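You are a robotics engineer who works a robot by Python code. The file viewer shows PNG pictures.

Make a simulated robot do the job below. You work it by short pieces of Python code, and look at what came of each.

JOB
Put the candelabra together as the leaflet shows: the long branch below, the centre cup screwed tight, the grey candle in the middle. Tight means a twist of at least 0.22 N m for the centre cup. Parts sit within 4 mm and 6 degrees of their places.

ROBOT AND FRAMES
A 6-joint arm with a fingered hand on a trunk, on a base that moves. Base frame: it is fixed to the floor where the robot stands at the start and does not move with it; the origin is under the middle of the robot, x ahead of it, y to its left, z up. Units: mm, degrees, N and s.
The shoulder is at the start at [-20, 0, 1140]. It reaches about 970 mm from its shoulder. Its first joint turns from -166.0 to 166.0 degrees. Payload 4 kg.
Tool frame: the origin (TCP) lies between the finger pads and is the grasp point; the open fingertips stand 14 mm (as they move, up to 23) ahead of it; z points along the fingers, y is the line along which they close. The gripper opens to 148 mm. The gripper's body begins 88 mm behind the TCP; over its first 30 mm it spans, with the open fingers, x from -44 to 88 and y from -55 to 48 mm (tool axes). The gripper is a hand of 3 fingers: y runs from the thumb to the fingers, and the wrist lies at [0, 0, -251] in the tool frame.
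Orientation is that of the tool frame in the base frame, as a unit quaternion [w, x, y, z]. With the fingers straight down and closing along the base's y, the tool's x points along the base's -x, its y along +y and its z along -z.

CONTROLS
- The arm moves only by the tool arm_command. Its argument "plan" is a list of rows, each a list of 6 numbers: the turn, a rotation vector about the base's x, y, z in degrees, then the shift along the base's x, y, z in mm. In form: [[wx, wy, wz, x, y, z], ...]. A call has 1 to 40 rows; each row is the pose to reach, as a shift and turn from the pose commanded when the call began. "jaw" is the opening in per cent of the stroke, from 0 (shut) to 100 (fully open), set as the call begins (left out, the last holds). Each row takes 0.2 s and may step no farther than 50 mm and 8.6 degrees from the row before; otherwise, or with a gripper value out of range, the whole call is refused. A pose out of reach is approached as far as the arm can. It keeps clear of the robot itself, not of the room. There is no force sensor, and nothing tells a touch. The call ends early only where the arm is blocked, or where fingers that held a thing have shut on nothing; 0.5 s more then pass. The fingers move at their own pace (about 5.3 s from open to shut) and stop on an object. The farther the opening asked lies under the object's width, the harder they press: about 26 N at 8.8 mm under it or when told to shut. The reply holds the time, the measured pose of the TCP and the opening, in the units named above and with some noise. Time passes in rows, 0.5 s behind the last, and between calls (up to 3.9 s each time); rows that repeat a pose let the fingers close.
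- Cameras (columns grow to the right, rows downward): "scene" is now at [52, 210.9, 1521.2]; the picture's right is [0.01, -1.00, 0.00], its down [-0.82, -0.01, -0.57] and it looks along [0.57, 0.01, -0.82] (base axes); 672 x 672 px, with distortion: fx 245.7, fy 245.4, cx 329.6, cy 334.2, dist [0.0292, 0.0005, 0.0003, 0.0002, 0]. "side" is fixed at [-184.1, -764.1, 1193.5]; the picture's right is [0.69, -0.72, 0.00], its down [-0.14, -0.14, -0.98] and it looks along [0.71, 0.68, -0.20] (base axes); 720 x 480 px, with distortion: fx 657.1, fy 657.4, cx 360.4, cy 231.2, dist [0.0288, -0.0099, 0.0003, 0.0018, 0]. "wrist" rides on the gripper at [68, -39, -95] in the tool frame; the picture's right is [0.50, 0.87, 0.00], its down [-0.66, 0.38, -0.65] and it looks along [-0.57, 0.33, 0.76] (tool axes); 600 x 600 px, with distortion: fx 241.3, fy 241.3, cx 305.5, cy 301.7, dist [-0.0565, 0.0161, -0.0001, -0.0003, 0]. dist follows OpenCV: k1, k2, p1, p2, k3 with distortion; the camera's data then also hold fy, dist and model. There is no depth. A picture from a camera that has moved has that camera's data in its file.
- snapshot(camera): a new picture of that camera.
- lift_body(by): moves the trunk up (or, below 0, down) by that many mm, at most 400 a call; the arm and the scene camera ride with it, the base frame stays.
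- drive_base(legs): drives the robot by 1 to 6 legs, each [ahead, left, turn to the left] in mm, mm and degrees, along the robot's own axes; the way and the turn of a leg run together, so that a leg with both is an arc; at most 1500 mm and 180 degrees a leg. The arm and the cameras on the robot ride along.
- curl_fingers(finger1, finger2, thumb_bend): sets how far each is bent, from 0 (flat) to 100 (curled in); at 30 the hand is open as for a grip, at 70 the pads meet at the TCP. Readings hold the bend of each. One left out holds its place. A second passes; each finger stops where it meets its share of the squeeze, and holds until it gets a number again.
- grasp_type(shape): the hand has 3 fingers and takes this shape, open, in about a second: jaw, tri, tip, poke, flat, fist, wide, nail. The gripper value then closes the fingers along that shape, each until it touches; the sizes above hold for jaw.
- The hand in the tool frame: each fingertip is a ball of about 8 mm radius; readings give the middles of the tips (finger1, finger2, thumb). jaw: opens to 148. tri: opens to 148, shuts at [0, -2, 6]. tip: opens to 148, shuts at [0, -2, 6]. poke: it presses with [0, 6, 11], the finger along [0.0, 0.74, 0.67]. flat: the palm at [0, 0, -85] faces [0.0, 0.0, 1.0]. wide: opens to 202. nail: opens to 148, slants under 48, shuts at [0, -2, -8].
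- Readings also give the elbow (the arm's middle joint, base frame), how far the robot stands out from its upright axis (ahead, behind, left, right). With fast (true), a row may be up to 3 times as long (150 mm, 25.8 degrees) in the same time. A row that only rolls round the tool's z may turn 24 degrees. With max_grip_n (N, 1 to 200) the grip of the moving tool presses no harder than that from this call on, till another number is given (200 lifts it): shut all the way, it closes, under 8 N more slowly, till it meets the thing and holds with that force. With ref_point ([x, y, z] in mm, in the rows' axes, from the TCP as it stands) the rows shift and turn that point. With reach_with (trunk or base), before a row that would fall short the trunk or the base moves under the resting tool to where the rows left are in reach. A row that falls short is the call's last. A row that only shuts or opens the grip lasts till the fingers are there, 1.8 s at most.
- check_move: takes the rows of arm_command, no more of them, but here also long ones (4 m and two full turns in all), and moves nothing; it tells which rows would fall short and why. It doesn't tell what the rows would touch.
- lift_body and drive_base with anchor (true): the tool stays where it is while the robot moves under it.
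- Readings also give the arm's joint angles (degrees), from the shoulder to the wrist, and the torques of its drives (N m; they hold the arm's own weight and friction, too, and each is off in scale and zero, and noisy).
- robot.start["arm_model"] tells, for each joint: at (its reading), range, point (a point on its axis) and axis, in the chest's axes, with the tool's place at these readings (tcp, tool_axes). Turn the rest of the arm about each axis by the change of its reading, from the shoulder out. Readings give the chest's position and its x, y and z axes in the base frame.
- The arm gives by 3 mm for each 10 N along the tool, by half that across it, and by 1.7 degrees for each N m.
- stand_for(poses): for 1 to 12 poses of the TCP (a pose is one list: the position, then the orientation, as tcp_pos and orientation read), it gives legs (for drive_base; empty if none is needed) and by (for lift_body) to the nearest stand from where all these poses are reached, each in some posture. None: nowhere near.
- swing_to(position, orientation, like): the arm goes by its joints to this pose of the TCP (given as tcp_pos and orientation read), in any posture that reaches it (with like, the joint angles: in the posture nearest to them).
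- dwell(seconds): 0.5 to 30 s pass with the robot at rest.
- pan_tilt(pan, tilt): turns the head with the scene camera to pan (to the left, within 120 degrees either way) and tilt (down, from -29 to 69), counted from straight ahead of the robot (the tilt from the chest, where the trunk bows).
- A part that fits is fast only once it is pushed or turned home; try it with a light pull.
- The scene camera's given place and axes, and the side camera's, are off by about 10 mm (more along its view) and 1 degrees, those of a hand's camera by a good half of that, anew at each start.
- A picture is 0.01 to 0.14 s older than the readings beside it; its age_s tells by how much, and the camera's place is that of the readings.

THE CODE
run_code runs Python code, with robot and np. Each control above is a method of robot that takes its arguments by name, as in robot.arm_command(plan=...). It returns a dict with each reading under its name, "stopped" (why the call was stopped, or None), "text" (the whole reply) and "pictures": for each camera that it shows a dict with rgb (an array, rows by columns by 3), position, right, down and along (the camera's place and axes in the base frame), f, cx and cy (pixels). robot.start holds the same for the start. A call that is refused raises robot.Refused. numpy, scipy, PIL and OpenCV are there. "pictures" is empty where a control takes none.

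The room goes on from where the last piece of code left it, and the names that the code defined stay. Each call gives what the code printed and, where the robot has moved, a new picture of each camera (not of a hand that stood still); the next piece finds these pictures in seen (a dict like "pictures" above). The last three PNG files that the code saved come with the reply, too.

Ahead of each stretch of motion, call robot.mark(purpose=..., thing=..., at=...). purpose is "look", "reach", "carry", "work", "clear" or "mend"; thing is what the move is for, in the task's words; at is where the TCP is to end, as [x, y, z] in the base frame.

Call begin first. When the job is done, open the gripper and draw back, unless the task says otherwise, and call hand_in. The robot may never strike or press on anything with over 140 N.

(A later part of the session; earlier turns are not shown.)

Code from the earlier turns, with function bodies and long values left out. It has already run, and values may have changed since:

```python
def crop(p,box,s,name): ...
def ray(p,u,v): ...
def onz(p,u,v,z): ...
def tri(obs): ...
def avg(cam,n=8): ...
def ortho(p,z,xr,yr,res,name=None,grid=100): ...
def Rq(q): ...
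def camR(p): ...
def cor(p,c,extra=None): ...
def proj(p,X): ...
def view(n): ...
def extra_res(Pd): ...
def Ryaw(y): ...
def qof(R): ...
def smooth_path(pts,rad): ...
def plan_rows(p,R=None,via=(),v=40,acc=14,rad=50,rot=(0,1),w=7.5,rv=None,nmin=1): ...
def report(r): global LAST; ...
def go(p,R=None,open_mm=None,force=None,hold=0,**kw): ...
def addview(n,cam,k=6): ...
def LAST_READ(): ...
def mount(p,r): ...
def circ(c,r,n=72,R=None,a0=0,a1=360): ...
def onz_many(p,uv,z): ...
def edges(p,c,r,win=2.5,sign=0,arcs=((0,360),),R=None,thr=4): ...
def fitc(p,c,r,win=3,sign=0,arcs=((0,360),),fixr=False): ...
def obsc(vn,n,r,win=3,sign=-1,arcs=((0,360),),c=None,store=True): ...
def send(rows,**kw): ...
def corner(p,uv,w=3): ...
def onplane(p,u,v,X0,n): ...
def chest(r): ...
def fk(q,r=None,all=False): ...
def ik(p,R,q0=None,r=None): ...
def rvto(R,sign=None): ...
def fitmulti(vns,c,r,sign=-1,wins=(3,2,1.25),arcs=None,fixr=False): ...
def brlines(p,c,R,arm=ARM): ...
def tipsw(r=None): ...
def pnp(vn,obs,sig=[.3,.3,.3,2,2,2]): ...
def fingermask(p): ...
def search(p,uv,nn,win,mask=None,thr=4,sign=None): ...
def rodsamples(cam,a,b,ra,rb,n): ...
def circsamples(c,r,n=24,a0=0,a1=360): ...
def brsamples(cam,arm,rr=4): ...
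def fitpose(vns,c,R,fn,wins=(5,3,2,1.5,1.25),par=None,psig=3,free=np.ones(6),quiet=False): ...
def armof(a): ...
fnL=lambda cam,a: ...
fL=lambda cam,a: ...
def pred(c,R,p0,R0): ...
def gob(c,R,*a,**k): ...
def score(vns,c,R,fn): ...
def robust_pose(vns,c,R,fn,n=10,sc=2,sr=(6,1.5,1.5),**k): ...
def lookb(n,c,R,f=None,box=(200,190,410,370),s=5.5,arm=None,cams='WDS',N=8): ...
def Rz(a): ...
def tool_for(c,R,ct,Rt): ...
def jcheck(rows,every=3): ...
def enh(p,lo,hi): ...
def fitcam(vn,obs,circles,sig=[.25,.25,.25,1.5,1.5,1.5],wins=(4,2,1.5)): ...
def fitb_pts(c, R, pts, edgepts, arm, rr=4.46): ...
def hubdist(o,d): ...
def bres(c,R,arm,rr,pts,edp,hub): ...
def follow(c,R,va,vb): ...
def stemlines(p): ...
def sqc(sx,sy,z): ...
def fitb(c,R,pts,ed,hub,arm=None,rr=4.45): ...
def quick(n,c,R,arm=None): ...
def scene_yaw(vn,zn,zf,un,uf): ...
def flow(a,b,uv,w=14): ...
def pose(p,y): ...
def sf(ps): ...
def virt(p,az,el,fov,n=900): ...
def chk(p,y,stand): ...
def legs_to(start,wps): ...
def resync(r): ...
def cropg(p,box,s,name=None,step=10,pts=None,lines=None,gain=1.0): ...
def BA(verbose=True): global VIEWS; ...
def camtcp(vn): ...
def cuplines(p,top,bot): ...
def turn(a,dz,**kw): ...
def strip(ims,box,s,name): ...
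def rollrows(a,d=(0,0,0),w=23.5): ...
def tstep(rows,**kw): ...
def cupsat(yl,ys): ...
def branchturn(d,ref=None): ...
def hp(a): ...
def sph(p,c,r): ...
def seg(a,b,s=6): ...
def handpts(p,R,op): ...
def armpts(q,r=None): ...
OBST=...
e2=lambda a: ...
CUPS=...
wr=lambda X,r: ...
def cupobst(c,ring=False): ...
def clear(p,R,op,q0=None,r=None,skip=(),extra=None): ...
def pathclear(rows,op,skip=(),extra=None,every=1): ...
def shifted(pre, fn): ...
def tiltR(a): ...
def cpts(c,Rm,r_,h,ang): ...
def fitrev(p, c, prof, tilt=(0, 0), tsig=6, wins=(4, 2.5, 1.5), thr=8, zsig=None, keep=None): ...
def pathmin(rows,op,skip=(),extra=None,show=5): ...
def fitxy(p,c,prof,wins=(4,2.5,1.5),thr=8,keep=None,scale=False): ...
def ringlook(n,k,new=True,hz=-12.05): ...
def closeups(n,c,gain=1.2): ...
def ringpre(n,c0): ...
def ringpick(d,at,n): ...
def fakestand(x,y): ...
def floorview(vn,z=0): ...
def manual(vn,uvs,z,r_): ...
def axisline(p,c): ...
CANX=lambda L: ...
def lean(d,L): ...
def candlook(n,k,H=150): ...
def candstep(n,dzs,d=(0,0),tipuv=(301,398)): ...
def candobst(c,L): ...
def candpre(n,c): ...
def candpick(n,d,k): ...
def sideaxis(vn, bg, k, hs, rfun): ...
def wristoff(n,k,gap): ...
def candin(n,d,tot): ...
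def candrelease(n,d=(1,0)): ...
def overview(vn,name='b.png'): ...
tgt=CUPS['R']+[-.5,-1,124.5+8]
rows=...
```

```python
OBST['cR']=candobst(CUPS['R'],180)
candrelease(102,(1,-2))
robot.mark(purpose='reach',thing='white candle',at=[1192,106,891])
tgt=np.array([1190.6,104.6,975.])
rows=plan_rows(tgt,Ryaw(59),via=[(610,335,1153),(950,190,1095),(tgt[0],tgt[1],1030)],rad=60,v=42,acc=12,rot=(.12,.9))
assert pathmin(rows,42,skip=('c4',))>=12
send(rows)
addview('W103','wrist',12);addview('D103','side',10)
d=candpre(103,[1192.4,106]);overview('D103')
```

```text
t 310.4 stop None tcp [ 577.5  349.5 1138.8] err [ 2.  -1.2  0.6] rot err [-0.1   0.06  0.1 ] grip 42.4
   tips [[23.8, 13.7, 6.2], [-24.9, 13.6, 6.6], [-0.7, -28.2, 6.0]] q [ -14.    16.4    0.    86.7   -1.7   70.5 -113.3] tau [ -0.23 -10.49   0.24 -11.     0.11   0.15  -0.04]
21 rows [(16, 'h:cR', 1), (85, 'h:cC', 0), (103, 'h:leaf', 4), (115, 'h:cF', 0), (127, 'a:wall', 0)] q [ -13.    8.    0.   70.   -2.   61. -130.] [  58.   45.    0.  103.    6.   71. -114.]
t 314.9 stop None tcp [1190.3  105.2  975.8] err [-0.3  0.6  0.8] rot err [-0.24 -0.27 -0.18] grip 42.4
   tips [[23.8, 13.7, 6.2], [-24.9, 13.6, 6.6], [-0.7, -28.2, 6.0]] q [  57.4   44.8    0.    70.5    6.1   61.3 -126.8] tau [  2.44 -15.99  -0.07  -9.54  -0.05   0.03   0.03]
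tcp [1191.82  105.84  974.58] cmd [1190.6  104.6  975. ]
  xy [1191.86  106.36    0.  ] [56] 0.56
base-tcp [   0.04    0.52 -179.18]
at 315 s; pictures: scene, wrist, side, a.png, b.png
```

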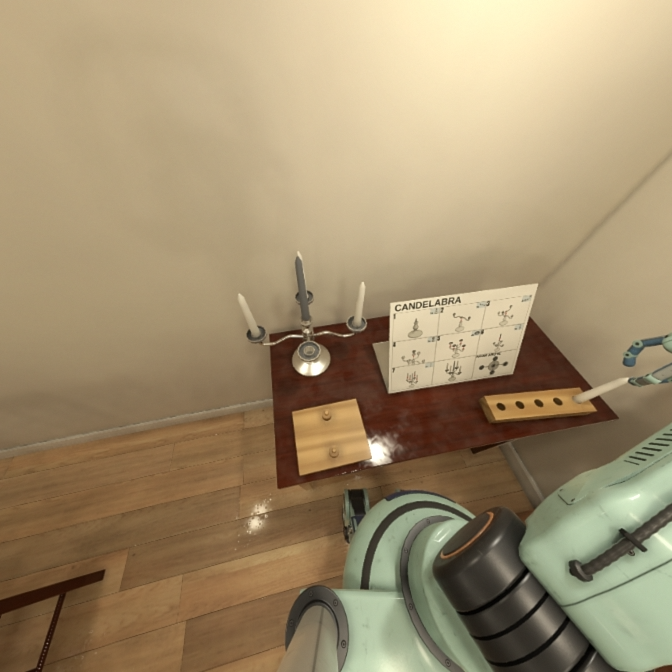

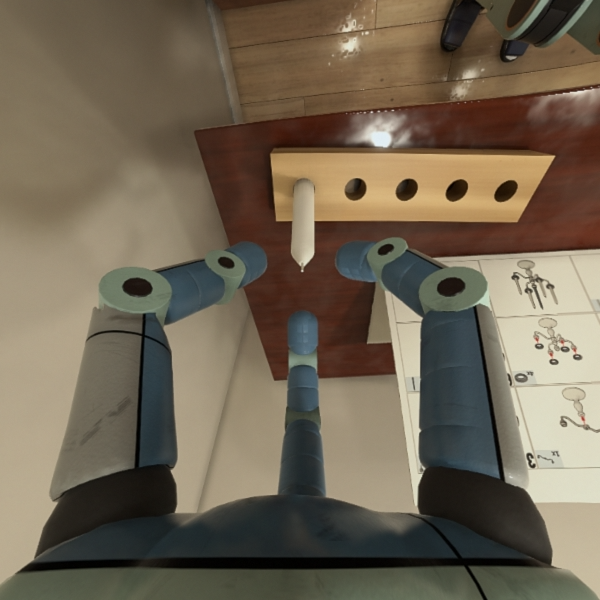

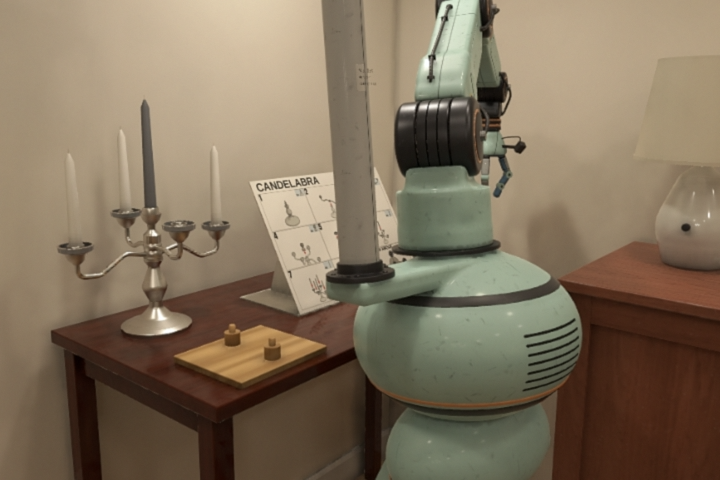

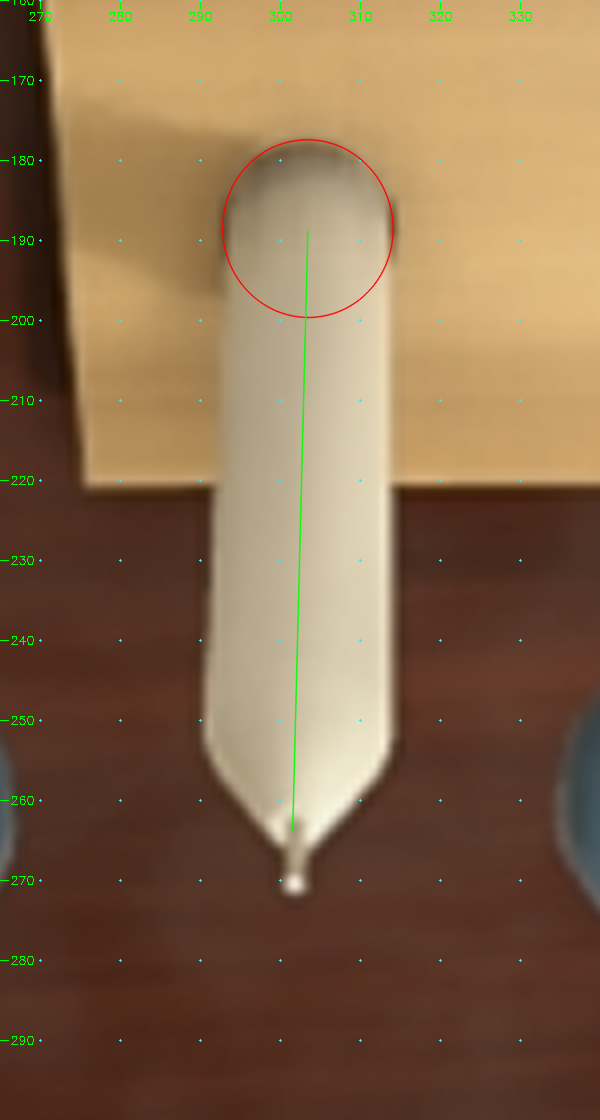

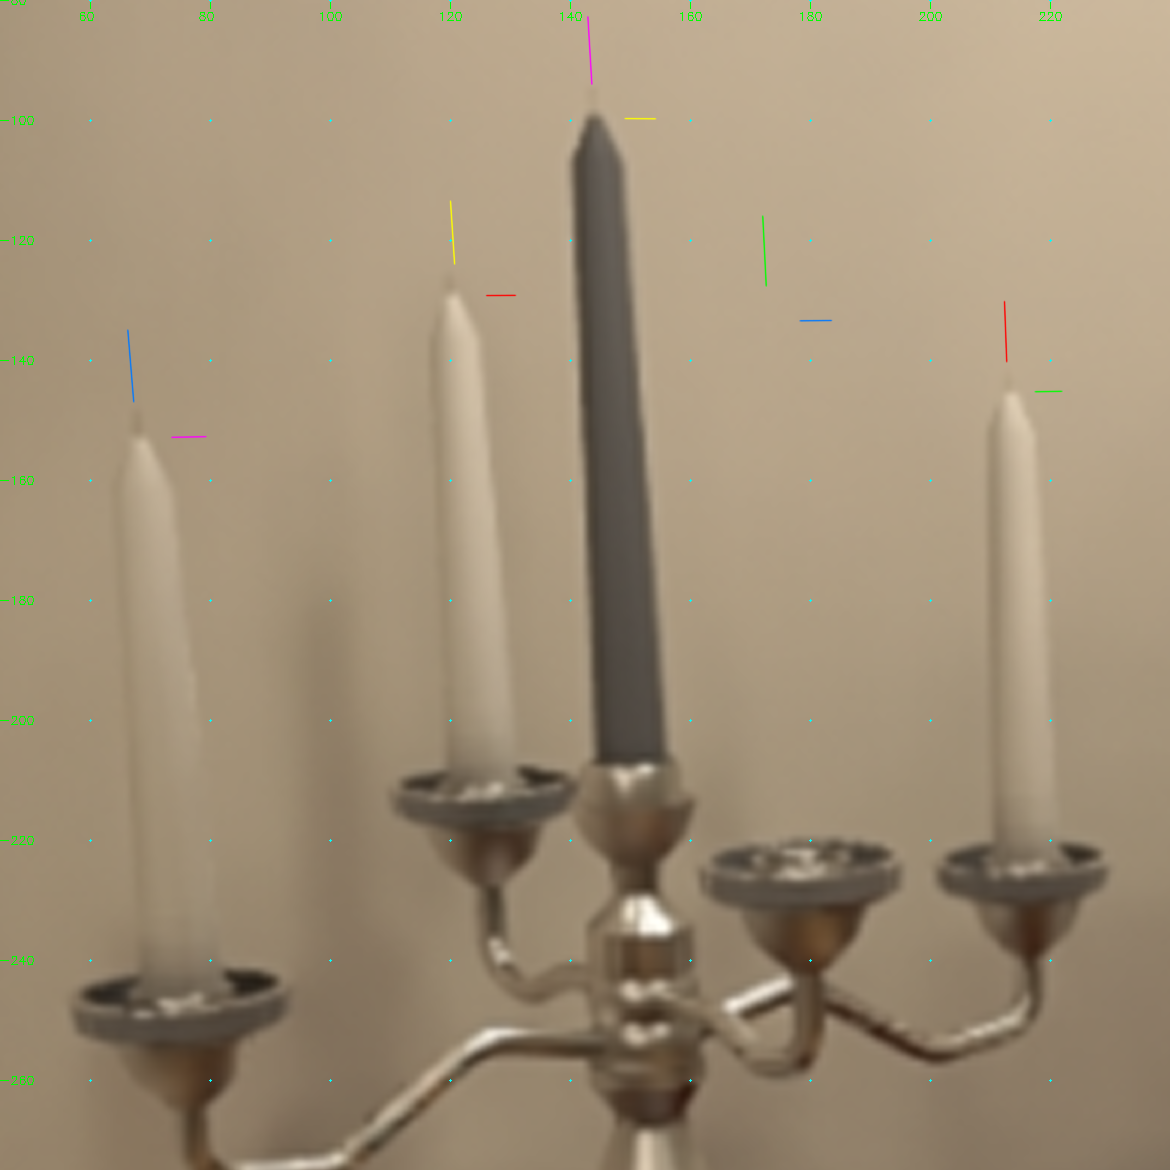

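```python
candpick(104,(-.2,-.2),'N')
assert 10<LAST['grip_width']<18
del OBST['c4']
CUPS['N']=np.array([428.8,257.3,979.])
tgt=CUPS['N']+[-.3,-.5,124.5+8]
rows=plan_rows(tgt,Ryaw(120),via=[(1180,106,1000),(700,185,1140),(tgt[0]+5,tgt[1]-8,1150),(tgt[0],tgt[1],1130)],rad=60,v=38,acc=9,rot=(.1,.8))
assert pathmin(rows,16,skip=('cupN',),extra=CANX(124),show=8)>=18
send(rows)
candlook(106,'N');sideaxis('D106','D79','N',(20,40,65,90),lambda h:10.6-(h-9)*.019);d=wristoff(106,'N',9.5)
strip([view('W104'),view('W105'),view('W106')],(255,165,350,430),3,'c.png')
```

```text
t 316.5 stop None tcp [1191.1  105.8  891.1] err [0.7 1.4 1.1] rot err [-0.24 -0.27 -0.18] grip 42.4
   tips [[23.8, 13.7, 6.2], [-24.9, 13.6, 6.6], [-0.7, -28.2, 6.0]] q [  56.6   51.5    0.    72.3    6.6   52.7 -127.1] tau [  2.82 -15.94   0.32  -9.36   0.13  -0.02   0.04]
t 318.2 stop None tcp [1191.1  105.8  891.1] err [0.7 1.4 1.1] rot err [-0.24 -0.27 -0.18] grip 14.4
   tips [[9.2, 6.0, 4.6], [-13.4, 8.3, 6.0], [-0.3, -13.4, 4.4]] q [  56.6   51.5    0.    72.4    6.6   52.6 -127.1] tau [  2.64 -15.98   0.42  -9.49   0.07   0.11   0.  ]
t 320.1 stop None tcp [1192.5  106.1  939.4] err [2.1 1.7 1.4] rot err [-0.24 -0.27 -0.18] grip 14.4
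   tips [[9.2, 6.0, 4.6], [-13.4, 8.3, 6.0], [-0.4, -14.5, 4.6]] q [  57.1   47.6    0.    71.4    6.3   57.4 -126.9] tau [  3.42 -15.83   0.08 -10.57   0.03   0.13   0.  ]
in hand [[-1.16  0.51]] rack [[ 0.02 -0.02]
 [ 0.    0.03]]
27 rows [(42, 'h:cC', 26), (46, 'x:stem', 26), (67, 'x:cupC', 26), (74, 'x:cC', 25), (107, 'h:cR', 21), (112, 'x:cR', 20), (113, 'h:cL', 26), (121, 'x:leaf', 18)] q [ -35.   -7.    0.   72.   -4.   55. -131.] [ 57.  47.   0. 118.   7.  67. -91.]
t 325.8 stop None tcp [ 429.6  258.3 1111.8] err [1.1 1.5 0.3] rot err [ 0.  -0.   0.1] grip 16.3
   tips [[11.5, 5.8, 4.4], [-12.7, 7.9, 4.7], [0.4, -14.5, 4.7]] q [-34.6  11.1   0.  100.7  -4.4  62.7 -91.4] tau [-2.18 -9.56  0.31 -9.78  0.09  0.05  0.04]
tcp [ 429.91  257.84 1111.4 ]
side offsets {20: -0.7, 40: -0.55, 65: -0.75, 90: -1.05} dir [ 0.86 -0.52  0.  ]
  xy [429.66 255.83   0.  ] [92] 0.45
  xy [432.2  259.93   0.  ] [67] 1.0
ring [429.66 255.83 979.  ] foot [432.2  259.93 988.5 ] cup-foot [-2.54 -4.09 -9.5 ]
at 326 s; pictures: scene, wrist, side, b.png, a.png, c.png
```

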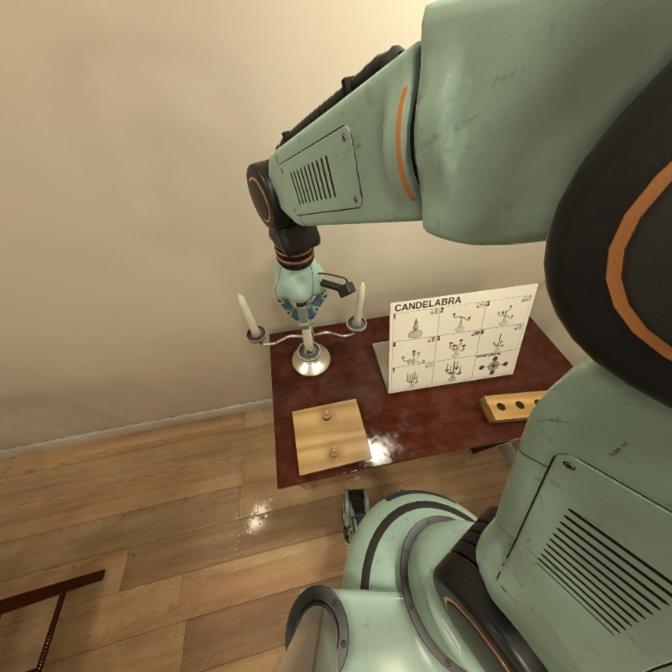

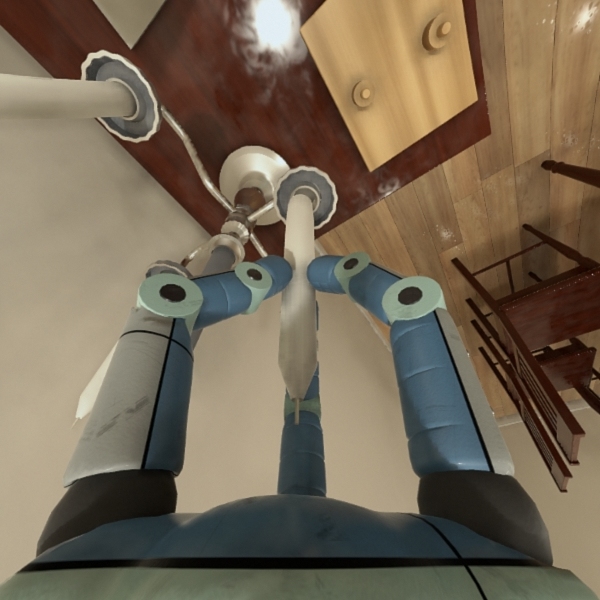

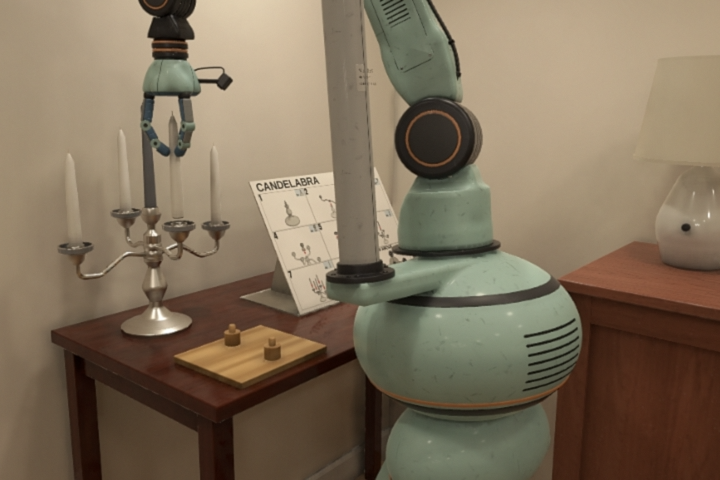

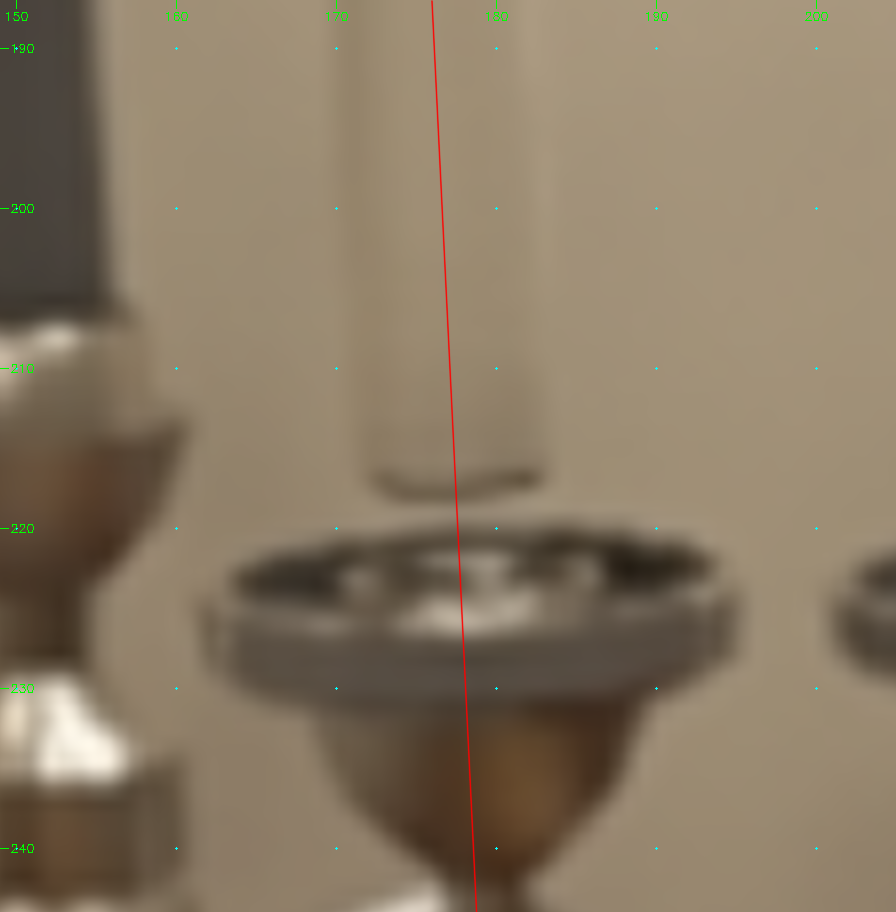

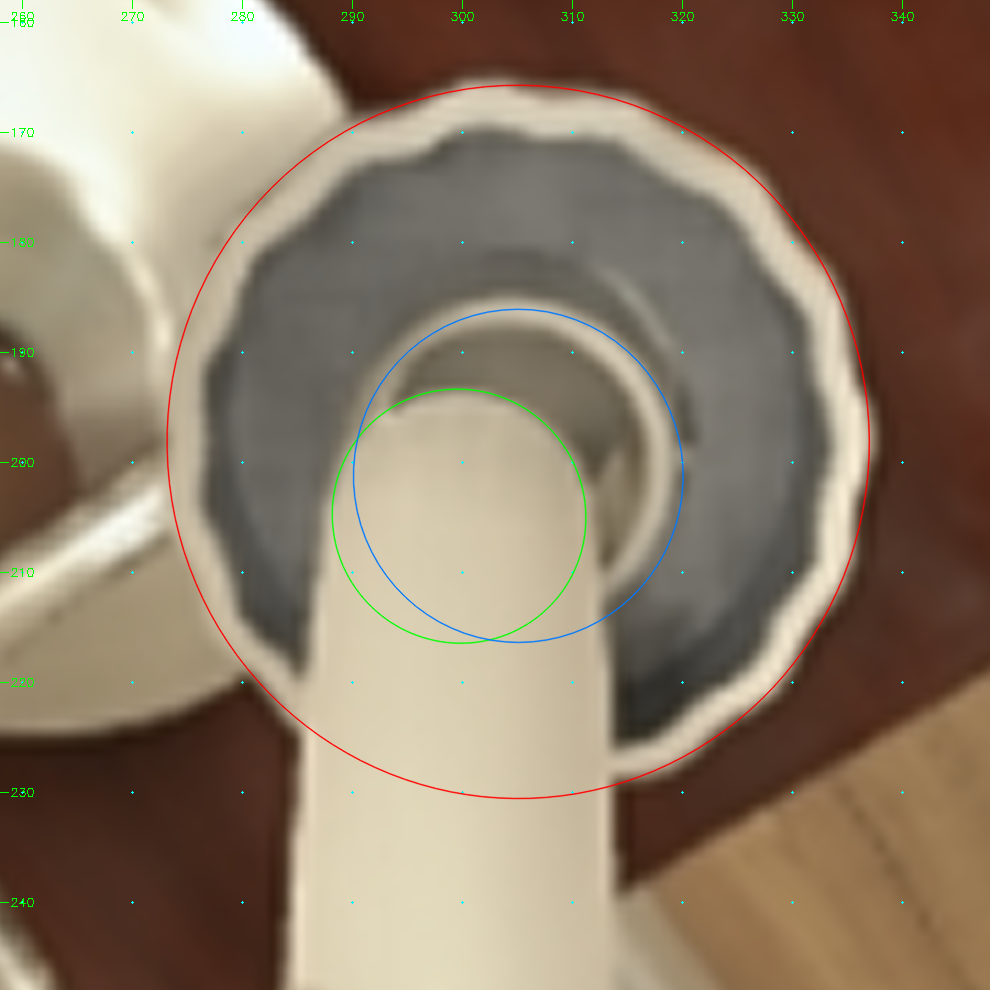

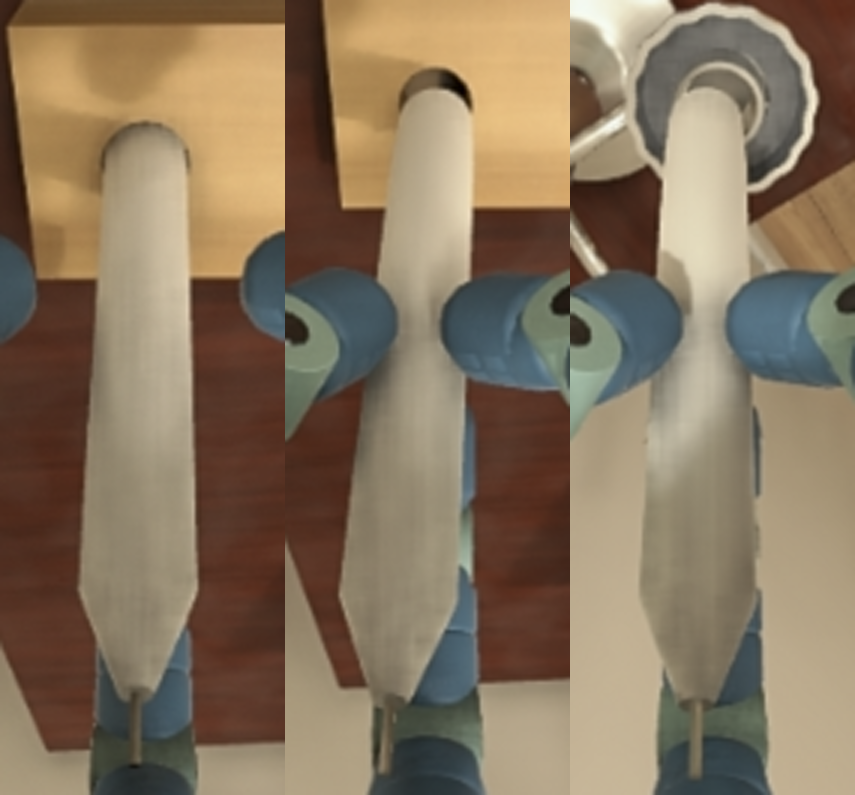

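```python
send([[0,0,0,-.7,-2.1,-1.5],[0,0,0,-1.4,-4.1,-4.5],[0,0,0,-1.4,-4.1,-6.5]])
candlook(107,'N');sideaxis('D107','D79','N',(15,35,60,85),lambda h:10.6-(h-3)*.019);d=wristoff(107,'N',3)
```

```text
t 326.6 stop None tcp [ 428.6  253.5 1106.9] err [1.5 0.8 1.9] rot err [ 0.1  -0.06  0.25] grip 16.3
   tips [[11.5, 5.8, 4.4], [-12.7, 7.9, 4.7], [0.4, -14.5, 4.7]] q [-35.   11.    0.  101.9  -4.5  61.7 -90.9] tau [ -1.6   -9.13   0.07 -10.91   0.14   0.05   0.03]
tcp [ 428.    252.82 1104.9 ]
side offsets {15: 0.3, 35: -0.0, 60: 0.1, 85: -0.35} dir [ 0.86 -0.52  0.  ]
  xy [429.32 255.82   0.  ] [90] 0.4
  xy [429.   252.33   0.  ] [40] 1.14
ring [429.32 255.82 979.  ] foot [429.   252.33 982.  ] cup-foot [ 0.33  3.49 -3.  ]
at 327 s; pictures: scene, wrist, side, b.png, a.png
```

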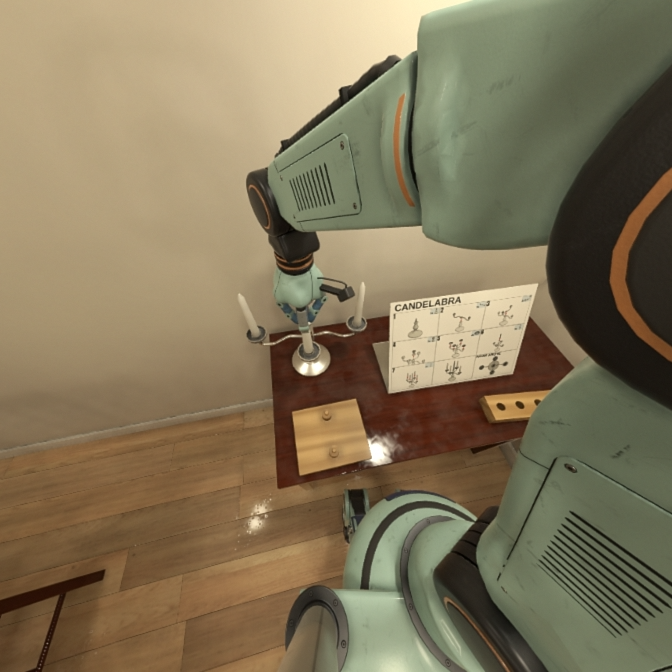

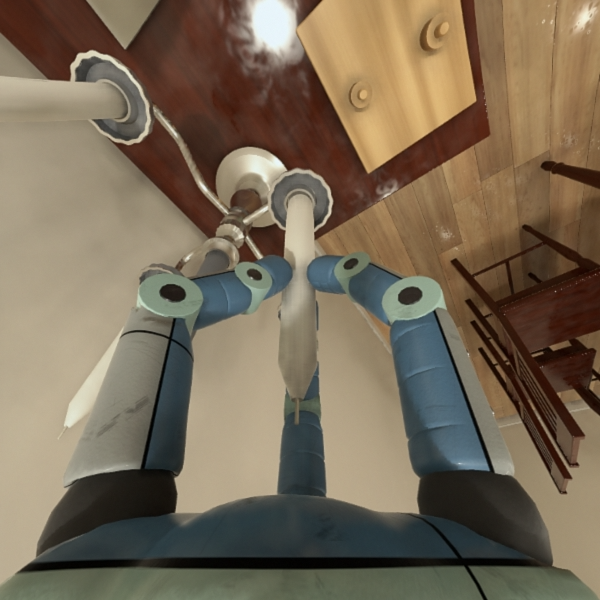

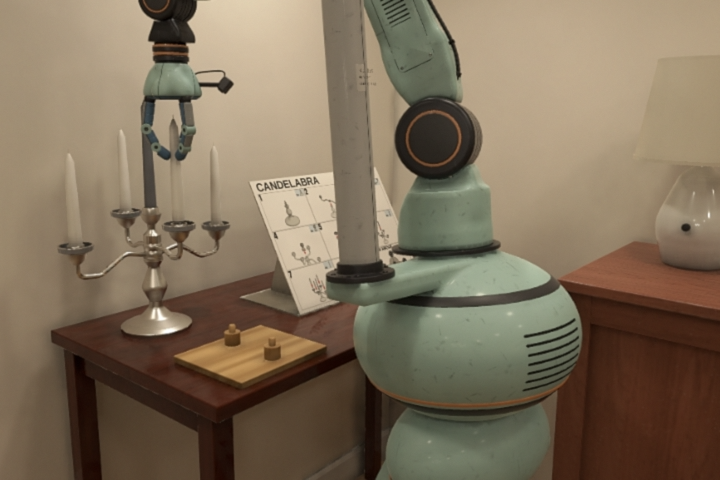

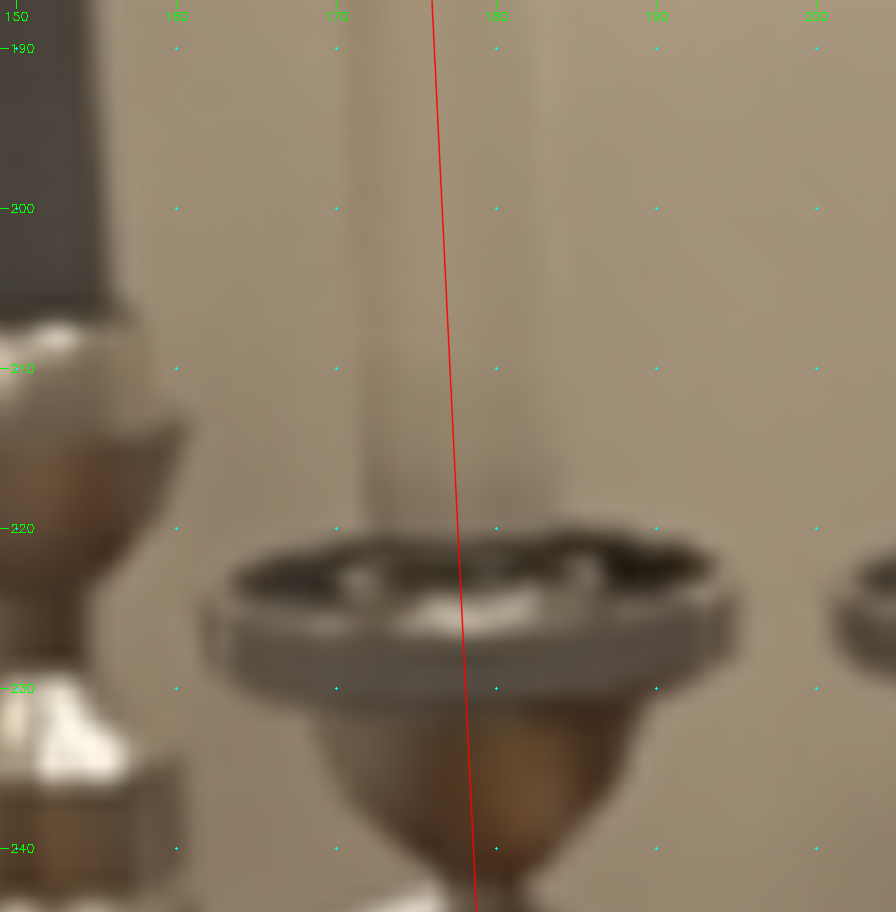

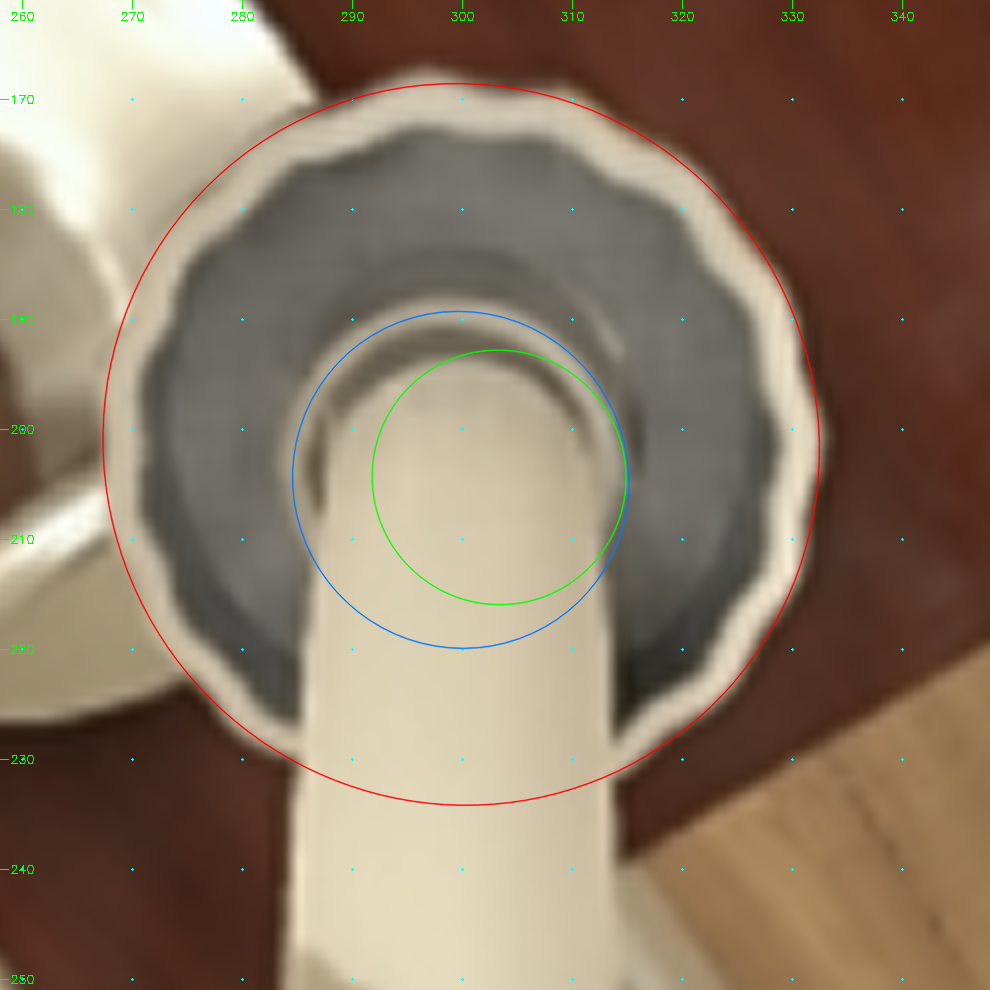

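```python
candin(108,(.4,.3),27)
```

```text
t 327.8 stop None tcp [ 428.5  254.3 1092.6] err [1.  1.3 0.6] rot err [ 0.04 -0.16  0.16] grip 14.9
   tips [[9.5, 6.0, 5.2], [-13.1, 6.7, 5.2], [0.4, -14.5, 4.7]] q [-34.7  11.8   0.  103.1  -4.6  59.7 -90.9] tau [ -1.36  -9.72   0.1  -10.     0.14   0.1    0.01]
tcp [ 429.83  253.64 1091.64] in hand [[-3.5   1.56]] side tip/palm [[0.38999998569488525, 7.71999979019165], [0.3700000047683716, 7.989999771118164]] cups [[-0.01, -0.01], [0.08, 0.05], [-0.01, 0.04]]
t 328.8 stop None tcp [ 428.6  254.7 1079.9] err [1.1 1.7 1.9] rot err [ 0.14 -0.21  0.16] grip 14.9
   tips [[9.5, 6.0, 5.2], [-13.1, 6.7, 5.2], [0.4, -14.5, 4.7]] q [-34.6  12.6   0.  104.2  -4.7  57.7 -90.9] tau [-1.45 -7.9   0.23 -8.37  0.09  0.    0.05]
tcp [ 429.52  255.01 1078.44] in hand [[-0.3   0.64]] side tip/palm [[0.3700000047683716, 7.300000190734863], [0.44999998807907104, 7.78000020980835]] cups [[-0.05, 0.0], [0.1, -0.02], [0.01, 0.0]]
at 329 s; pictures: scene, wrist, side, b.png, a.png
```

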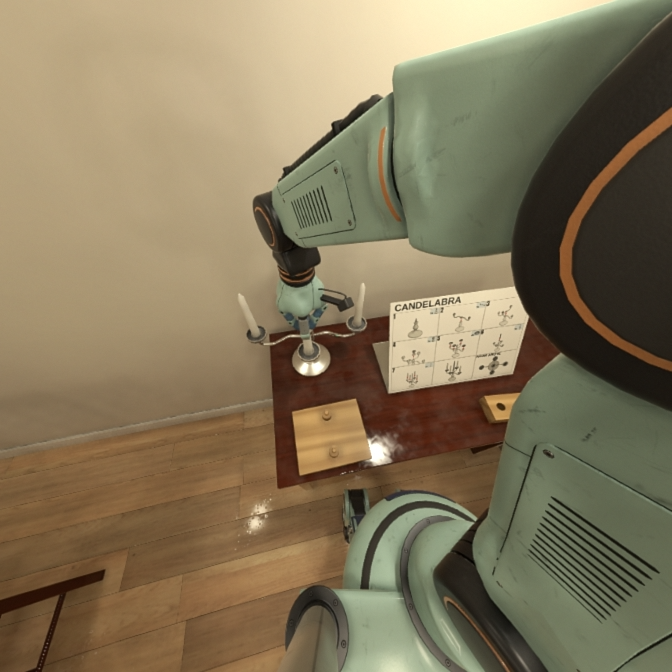

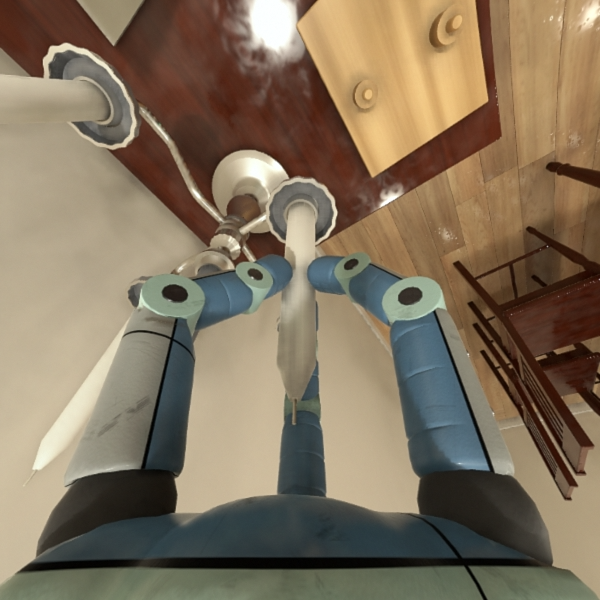

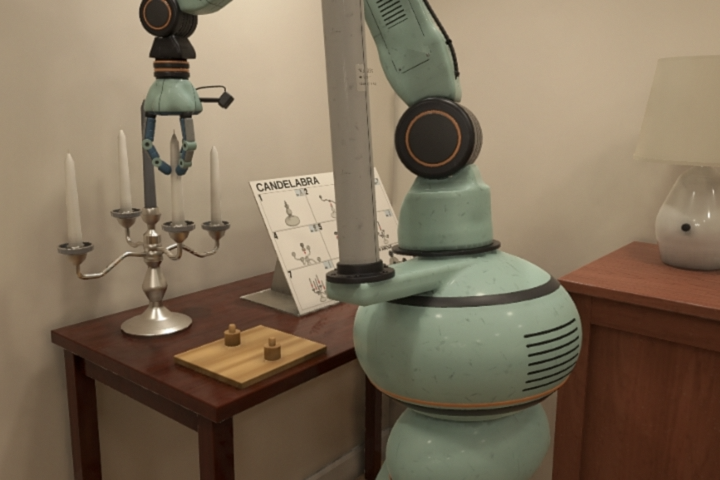

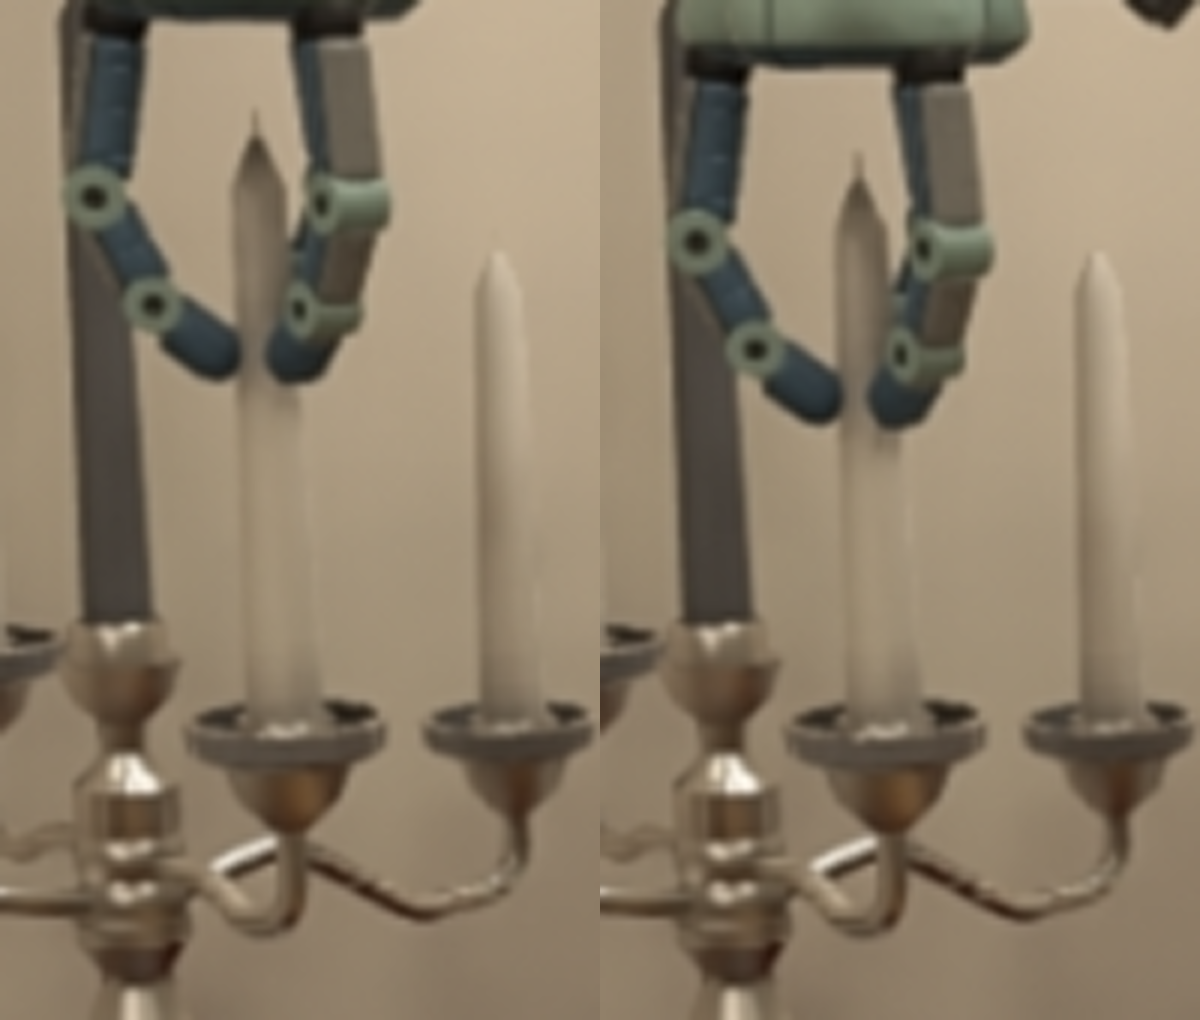

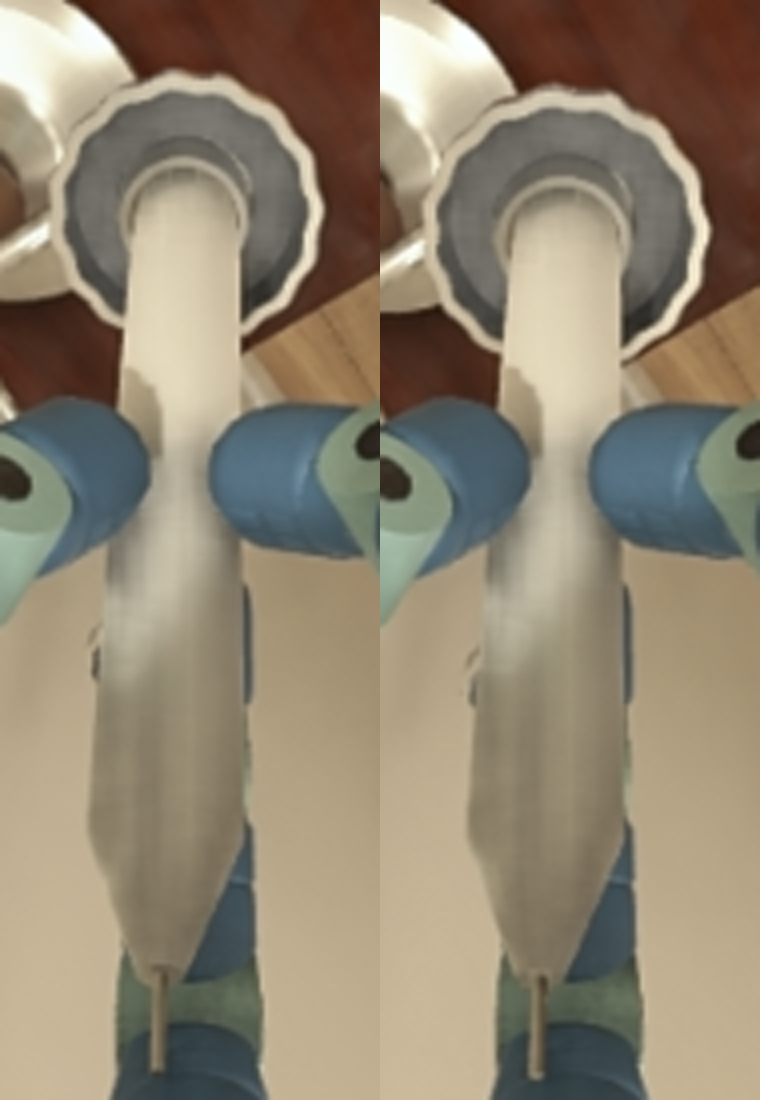

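```python
OBST['cN']=candobst(CUPS['N'],180)
candrelease(110,(1,-1))
tgt=np.array([760,150,1170.])
robot.mark(purpose='clear',thing='candelabra',at=tgt.tolist())
rows=plan_rows(tgt,Ryaw(90),via=[(450,240,1188)],rad=40,v=38,acc=12,rot=(.2,1))
assert pathmin(rows,60)>=12
send(rows,jaw=70)
addview('D111','side',16);addview('S111','scene',16)
overview('D111')
ps=view('S111');L=[]
for k,c in CUPS.items():
    h=197 if k=='C' else 157;L.append(proj(ps,circ(c+[0,0,h],4,12)))
cropg(ps,(225,240,385,385),7,'a.png',step=20,lines=L)
print('foot, leaflet, board since before the rings',flow(view('D41'),view('D111'),[(156,325),(251,183),(176,357)],w=9).round(2).tolist())
print('rack',flow(view('S69'),view('S111'),[(484,397),(496,418)],w=6).round(2).tolist())
```

```text
t 331.7 stop None tcp [ 429.   253.9 1170.7] err [0.5 1.9 0.7] rot err [ 0.1  -0.06  0.16] grip 42.3
   tips [[25.8, 14.0, 6.2], [-24.8, 13.4, 5.9], [-0.5, -28.2, 5.3]] q [-35.4   7.9   0.   95.2  -4.2  71.4 -91.2] tau [ -1.69  -8.27  -0.06 -10.78   0.13   0.16   0.  ]
13 rows [(23, 'h:cN', 1), (69, 'h:cC', 0), (122, 'h:cR', 3), (137, 'h:cL', 0), (168, 'h:cF', 0)] q [ -35.  -11.    0.   96.   -4.   68. -115.] [ 17.   7.   0. 116.   2.  73. -92.]
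t 334.7 stop None tcp [ 762.8  151.2 1171.7] err [2.8 1.2 1.7] rot err [-0.24 -0.24  0.  ] grip 100.1
   tips [[51.0, 30.2, 5.8], [-51.0, 29.4, 6.2], [0.1, -60.4, 5.6]] q [  16.9  -10.4    0.   115.9    1.9   68.3 -115.2] tau [ -0.8   -4.73  -0.13 -10.39  -0.05   0.04   0.1 ]
foot, leaflet, board since before the rings [[0.05000000074505806, -0.009999999776482582], [-0.009999999776482582, 0.019999999552965164], [-0.18000000715255737, -0.07999999821186066]]
rack [[-0.4099999964237213, -0.10000000149011612], [-0.25, 0.20000000298023224]]
at 335 s; pictures: scene, wrist, side, b.png, a.png
```

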